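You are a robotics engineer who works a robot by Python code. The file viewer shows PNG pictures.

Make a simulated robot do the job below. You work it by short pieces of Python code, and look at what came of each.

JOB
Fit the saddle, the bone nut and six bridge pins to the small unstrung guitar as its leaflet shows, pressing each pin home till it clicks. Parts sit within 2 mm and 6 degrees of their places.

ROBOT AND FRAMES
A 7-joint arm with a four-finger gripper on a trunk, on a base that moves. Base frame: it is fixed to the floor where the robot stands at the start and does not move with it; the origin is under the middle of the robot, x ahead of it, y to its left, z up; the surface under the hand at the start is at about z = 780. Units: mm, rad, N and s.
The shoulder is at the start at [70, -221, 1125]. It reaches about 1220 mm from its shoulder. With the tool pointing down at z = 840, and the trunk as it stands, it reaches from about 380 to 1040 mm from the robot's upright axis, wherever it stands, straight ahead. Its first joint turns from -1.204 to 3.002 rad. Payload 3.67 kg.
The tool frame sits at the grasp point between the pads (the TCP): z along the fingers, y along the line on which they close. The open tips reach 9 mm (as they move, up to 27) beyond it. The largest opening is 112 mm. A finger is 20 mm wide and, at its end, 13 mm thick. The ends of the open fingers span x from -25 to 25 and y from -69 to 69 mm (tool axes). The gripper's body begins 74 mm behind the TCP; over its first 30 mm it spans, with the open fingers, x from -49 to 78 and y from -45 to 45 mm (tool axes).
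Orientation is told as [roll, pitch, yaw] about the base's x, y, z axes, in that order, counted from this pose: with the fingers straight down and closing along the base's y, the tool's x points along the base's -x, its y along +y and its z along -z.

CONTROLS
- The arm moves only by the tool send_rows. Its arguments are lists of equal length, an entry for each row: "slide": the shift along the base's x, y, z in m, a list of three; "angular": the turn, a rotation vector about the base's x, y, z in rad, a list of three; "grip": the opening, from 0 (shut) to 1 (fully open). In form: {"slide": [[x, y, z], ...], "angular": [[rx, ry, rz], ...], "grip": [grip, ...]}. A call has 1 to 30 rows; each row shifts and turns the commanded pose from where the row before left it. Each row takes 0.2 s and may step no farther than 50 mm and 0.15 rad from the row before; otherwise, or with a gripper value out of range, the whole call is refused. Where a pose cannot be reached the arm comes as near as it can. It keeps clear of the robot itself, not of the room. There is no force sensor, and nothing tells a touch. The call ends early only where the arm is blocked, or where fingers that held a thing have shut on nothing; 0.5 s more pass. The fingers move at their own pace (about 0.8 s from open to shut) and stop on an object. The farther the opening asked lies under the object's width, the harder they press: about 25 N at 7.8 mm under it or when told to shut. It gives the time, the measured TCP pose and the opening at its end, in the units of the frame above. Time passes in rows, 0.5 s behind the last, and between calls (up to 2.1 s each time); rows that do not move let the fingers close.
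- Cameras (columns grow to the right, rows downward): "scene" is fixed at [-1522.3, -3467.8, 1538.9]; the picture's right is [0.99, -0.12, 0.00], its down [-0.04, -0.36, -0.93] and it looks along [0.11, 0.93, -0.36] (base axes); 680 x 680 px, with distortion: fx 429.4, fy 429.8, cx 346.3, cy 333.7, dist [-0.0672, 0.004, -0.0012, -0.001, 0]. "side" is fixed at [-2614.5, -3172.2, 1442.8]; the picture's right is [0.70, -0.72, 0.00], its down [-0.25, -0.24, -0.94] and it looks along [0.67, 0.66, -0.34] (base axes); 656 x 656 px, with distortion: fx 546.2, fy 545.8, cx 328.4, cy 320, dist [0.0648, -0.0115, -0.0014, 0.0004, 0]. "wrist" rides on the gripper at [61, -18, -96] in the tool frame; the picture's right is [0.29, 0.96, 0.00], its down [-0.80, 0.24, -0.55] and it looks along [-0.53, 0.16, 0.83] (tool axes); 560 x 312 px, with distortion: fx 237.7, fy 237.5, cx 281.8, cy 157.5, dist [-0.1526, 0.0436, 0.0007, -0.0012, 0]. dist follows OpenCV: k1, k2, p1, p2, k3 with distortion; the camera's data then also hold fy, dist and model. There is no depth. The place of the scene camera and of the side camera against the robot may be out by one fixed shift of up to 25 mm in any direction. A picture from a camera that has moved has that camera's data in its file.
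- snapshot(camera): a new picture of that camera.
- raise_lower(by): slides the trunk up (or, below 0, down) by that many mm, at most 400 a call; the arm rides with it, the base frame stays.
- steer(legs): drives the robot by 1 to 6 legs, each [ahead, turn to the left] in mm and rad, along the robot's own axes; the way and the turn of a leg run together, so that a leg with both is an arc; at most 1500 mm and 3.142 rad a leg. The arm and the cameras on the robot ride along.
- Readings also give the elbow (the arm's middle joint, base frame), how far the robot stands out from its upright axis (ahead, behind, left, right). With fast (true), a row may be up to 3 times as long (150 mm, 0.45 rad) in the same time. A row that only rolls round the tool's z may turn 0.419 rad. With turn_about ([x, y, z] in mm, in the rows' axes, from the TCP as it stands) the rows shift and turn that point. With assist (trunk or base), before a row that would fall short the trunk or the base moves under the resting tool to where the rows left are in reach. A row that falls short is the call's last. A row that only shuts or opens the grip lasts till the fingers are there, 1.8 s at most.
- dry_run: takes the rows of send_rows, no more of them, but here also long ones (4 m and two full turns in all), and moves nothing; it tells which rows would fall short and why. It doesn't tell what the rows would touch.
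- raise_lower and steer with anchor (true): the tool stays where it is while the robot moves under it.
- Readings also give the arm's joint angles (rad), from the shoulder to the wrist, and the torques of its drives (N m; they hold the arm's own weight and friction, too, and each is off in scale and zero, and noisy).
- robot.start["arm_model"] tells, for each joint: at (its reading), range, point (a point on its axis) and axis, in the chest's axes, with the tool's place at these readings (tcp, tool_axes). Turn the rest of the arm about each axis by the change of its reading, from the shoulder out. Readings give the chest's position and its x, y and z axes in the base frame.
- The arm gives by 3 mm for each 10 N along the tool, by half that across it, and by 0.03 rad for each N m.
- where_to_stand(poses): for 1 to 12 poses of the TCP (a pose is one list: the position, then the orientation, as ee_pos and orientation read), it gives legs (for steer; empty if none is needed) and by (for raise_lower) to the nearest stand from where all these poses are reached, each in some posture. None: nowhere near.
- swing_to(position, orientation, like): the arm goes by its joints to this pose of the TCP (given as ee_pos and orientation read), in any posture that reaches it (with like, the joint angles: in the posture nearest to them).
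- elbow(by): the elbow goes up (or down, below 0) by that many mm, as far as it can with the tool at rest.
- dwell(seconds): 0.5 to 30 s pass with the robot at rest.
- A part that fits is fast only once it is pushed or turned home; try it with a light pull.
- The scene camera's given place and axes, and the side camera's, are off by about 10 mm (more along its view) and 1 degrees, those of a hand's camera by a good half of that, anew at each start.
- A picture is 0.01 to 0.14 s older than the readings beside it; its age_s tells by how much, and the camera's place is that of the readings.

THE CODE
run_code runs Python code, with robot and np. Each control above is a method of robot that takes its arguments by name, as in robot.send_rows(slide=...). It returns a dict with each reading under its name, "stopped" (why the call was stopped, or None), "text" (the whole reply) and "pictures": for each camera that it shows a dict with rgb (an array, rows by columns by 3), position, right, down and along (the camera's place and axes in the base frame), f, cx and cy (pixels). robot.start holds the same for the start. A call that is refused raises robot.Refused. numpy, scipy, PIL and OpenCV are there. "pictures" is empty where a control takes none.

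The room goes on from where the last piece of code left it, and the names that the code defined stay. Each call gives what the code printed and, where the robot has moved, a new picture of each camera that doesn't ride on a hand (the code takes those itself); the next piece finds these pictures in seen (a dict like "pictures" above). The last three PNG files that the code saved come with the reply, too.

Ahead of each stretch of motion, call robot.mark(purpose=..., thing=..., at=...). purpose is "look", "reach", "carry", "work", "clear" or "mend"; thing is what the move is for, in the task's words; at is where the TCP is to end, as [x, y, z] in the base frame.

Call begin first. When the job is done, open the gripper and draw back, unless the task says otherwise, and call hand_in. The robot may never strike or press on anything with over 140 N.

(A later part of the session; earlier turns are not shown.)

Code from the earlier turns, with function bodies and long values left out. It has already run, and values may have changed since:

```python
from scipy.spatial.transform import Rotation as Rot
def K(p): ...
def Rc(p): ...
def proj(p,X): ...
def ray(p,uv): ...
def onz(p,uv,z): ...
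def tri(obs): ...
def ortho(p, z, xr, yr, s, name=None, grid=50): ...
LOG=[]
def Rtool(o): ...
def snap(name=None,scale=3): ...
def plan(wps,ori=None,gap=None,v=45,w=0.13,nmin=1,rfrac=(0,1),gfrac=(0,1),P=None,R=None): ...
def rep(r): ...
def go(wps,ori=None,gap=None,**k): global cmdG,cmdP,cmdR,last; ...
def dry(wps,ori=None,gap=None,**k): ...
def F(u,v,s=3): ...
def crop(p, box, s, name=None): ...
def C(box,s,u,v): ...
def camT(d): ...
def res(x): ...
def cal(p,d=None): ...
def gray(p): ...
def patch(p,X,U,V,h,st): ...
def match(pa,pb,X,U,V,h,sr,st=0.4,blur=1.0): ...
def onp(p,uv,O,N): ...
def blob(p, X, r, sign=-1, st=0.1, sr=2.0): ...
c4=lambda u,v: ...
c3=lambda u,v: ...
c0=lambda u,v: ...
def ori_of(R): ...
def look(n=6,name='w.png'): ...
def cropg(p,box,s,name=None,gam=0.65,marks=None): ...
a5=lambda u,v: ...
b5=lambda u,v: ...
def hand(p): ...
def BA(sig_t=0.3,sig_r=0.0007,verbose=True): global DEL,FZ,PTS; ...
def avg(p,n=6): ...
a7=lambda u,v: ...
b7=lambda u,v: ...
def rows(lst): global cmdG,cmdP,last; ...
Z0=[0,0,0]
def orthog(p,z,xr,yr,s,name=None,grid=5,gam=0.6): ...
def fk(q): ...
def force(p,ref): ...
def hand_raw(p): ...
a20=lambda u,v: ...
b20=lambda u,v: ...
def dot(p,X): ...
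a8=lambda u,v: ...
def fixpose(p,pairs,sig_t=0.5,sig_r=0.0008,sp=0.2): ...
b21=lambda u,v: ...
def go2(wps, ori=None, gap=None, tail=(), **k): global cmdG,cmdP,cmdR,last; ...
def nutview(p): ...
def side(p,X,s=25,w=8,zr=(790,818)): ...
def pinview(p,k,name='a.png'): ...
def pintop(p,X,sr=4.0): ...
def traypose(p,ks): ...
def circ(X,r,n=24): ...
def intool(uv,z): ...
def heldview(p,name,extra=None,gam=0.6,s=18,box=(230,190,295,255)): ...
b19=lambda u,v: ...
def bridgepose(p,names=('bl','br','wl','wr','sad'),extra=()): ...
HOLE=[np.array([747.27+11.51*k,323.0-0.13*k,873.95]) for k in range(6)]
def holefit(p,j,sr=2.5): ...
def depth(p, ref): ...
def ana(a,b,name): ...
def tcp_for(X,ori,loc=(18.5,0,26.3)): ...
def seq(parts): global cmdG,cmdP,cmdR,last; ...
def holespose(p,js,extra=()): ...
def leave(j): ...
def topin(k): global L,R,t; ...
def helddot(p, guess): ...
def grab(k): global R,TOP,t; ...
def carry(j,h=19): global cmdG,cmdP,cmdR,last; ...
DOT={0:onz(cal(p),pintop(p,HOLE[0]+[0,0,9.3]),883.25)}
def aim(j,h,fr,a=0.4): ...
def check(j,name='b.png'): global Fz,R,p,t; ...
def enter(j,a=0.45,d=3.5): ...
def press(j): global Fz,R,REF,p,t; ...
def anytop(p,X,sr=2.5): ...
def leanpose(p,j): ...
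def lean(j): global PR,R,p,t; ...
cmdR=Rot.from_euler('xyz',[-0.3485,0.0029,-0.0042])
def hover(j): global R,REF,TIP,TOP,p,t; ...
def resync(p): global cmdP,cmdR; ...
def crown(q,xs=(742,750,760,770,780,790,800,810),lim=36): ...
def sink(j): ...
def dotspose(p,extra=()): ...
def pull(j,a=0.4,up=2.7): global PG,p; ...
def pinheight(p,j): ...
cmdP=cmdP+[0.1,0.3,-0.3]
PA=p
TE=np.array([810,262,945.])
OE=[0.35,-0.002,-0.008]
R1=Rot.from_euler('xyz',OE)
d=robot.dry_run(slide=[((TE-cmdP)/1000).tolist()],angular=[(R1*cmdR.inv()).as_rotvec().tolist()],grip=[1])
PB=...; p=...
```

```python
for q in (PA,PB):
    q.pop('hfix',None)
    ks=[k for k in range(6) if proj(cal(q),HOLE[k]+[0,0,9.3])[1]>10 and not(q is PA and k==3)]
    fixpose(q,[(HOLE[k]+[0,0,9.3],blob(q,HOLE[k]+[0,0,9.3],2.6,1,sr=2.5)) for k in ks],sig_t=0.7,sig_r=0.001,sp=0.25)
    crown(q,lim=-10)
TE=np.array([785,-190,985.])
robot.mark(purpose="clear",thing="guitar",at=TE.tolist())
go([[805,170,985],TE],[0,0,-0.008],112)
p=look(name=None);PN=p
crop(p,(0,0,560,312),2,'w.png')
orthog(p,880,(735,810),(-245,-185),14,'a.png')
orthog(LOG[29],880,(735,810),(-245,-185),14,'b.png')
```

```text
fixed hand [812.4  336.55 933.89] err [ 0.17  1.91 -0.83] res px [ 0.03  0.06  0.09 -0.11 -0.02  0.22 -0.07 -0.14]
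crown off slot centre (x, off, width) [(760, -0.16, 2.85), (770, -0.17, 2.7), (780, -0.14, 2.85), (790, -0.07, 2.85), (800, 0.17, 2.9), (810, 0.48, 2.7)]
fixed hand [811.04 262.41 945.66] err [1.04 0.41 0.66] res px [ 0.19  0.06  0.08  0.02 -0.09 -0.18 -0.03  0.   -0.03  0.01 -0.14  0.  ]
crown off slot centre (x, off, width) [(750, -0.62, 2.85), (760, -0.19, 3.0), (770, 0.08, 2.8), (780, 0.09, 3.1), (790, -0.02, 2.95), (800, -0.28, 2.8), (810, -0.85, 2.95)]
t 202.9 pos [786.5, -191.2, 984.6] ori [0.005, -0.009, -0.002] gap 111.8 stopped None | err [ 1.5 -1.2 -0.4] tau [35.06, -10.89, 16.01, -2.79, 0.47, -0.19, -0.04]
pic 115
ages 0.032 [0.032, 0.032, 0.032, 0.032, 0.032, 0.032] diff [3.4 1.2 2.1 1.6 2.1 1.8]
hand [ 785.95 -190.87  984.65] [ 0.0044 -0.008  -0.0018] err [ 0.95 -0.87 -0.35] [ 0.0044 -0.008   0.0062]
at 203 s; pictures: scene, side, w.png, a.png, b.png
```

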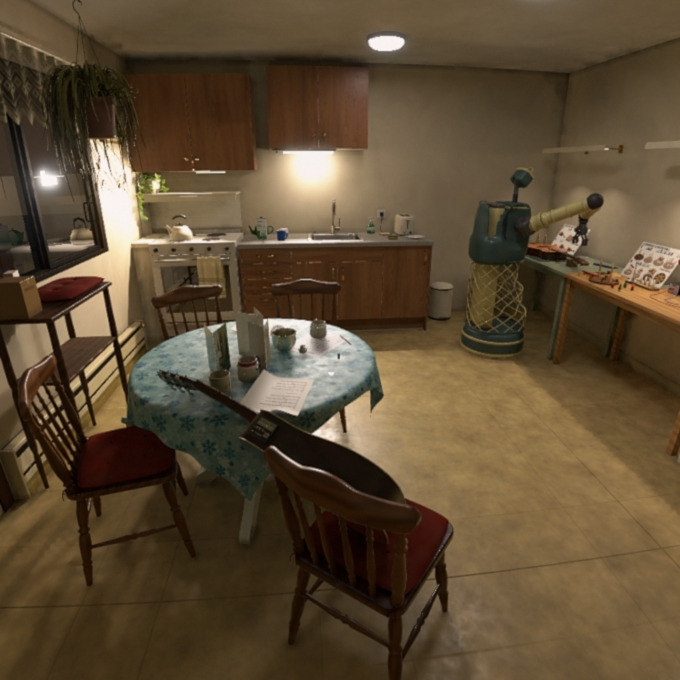

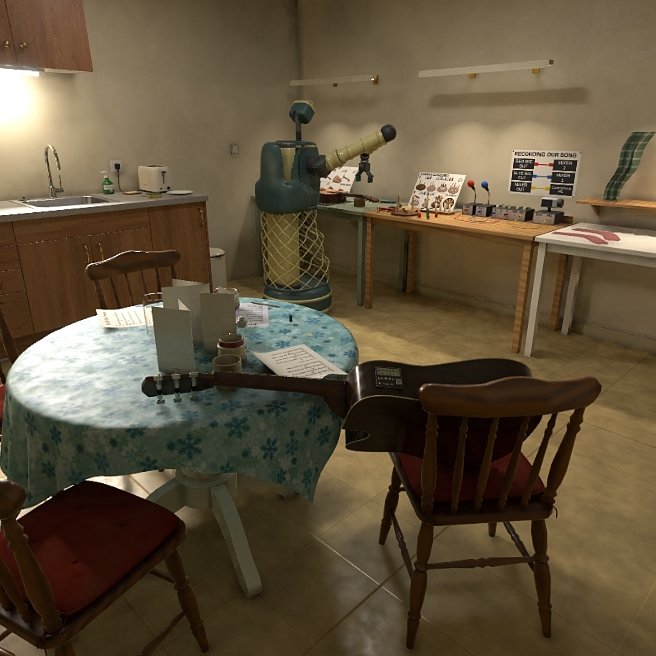

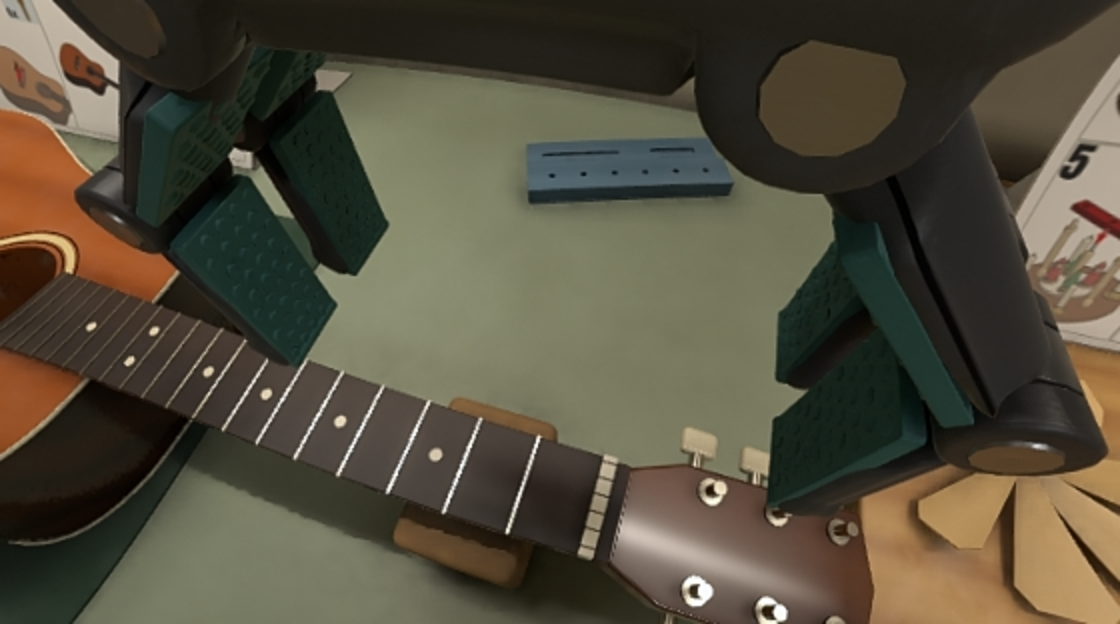

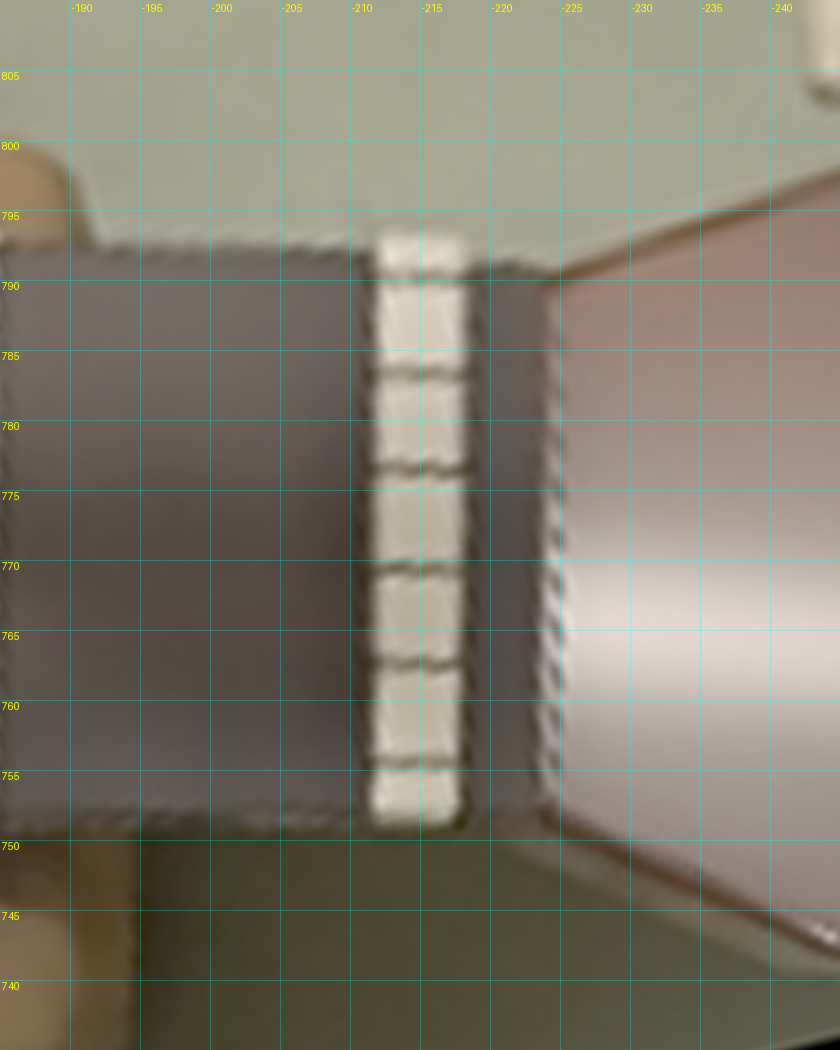

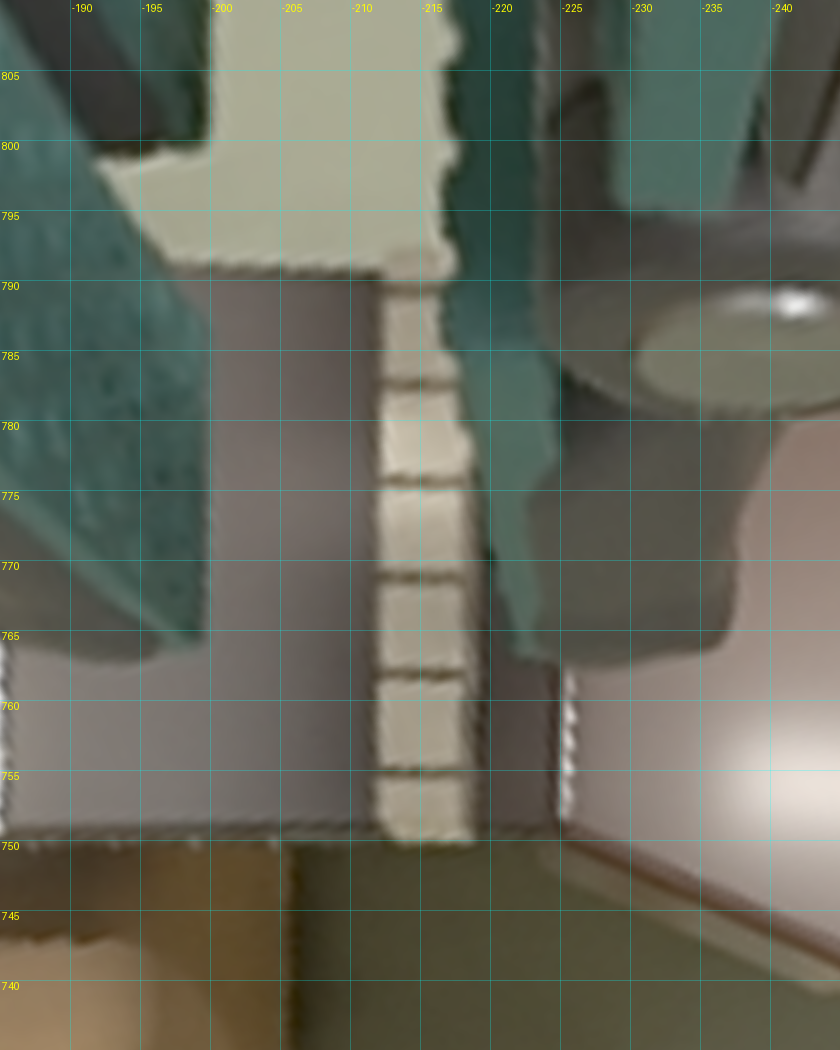

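Request:
hand_in()

```text
Handed in.
```

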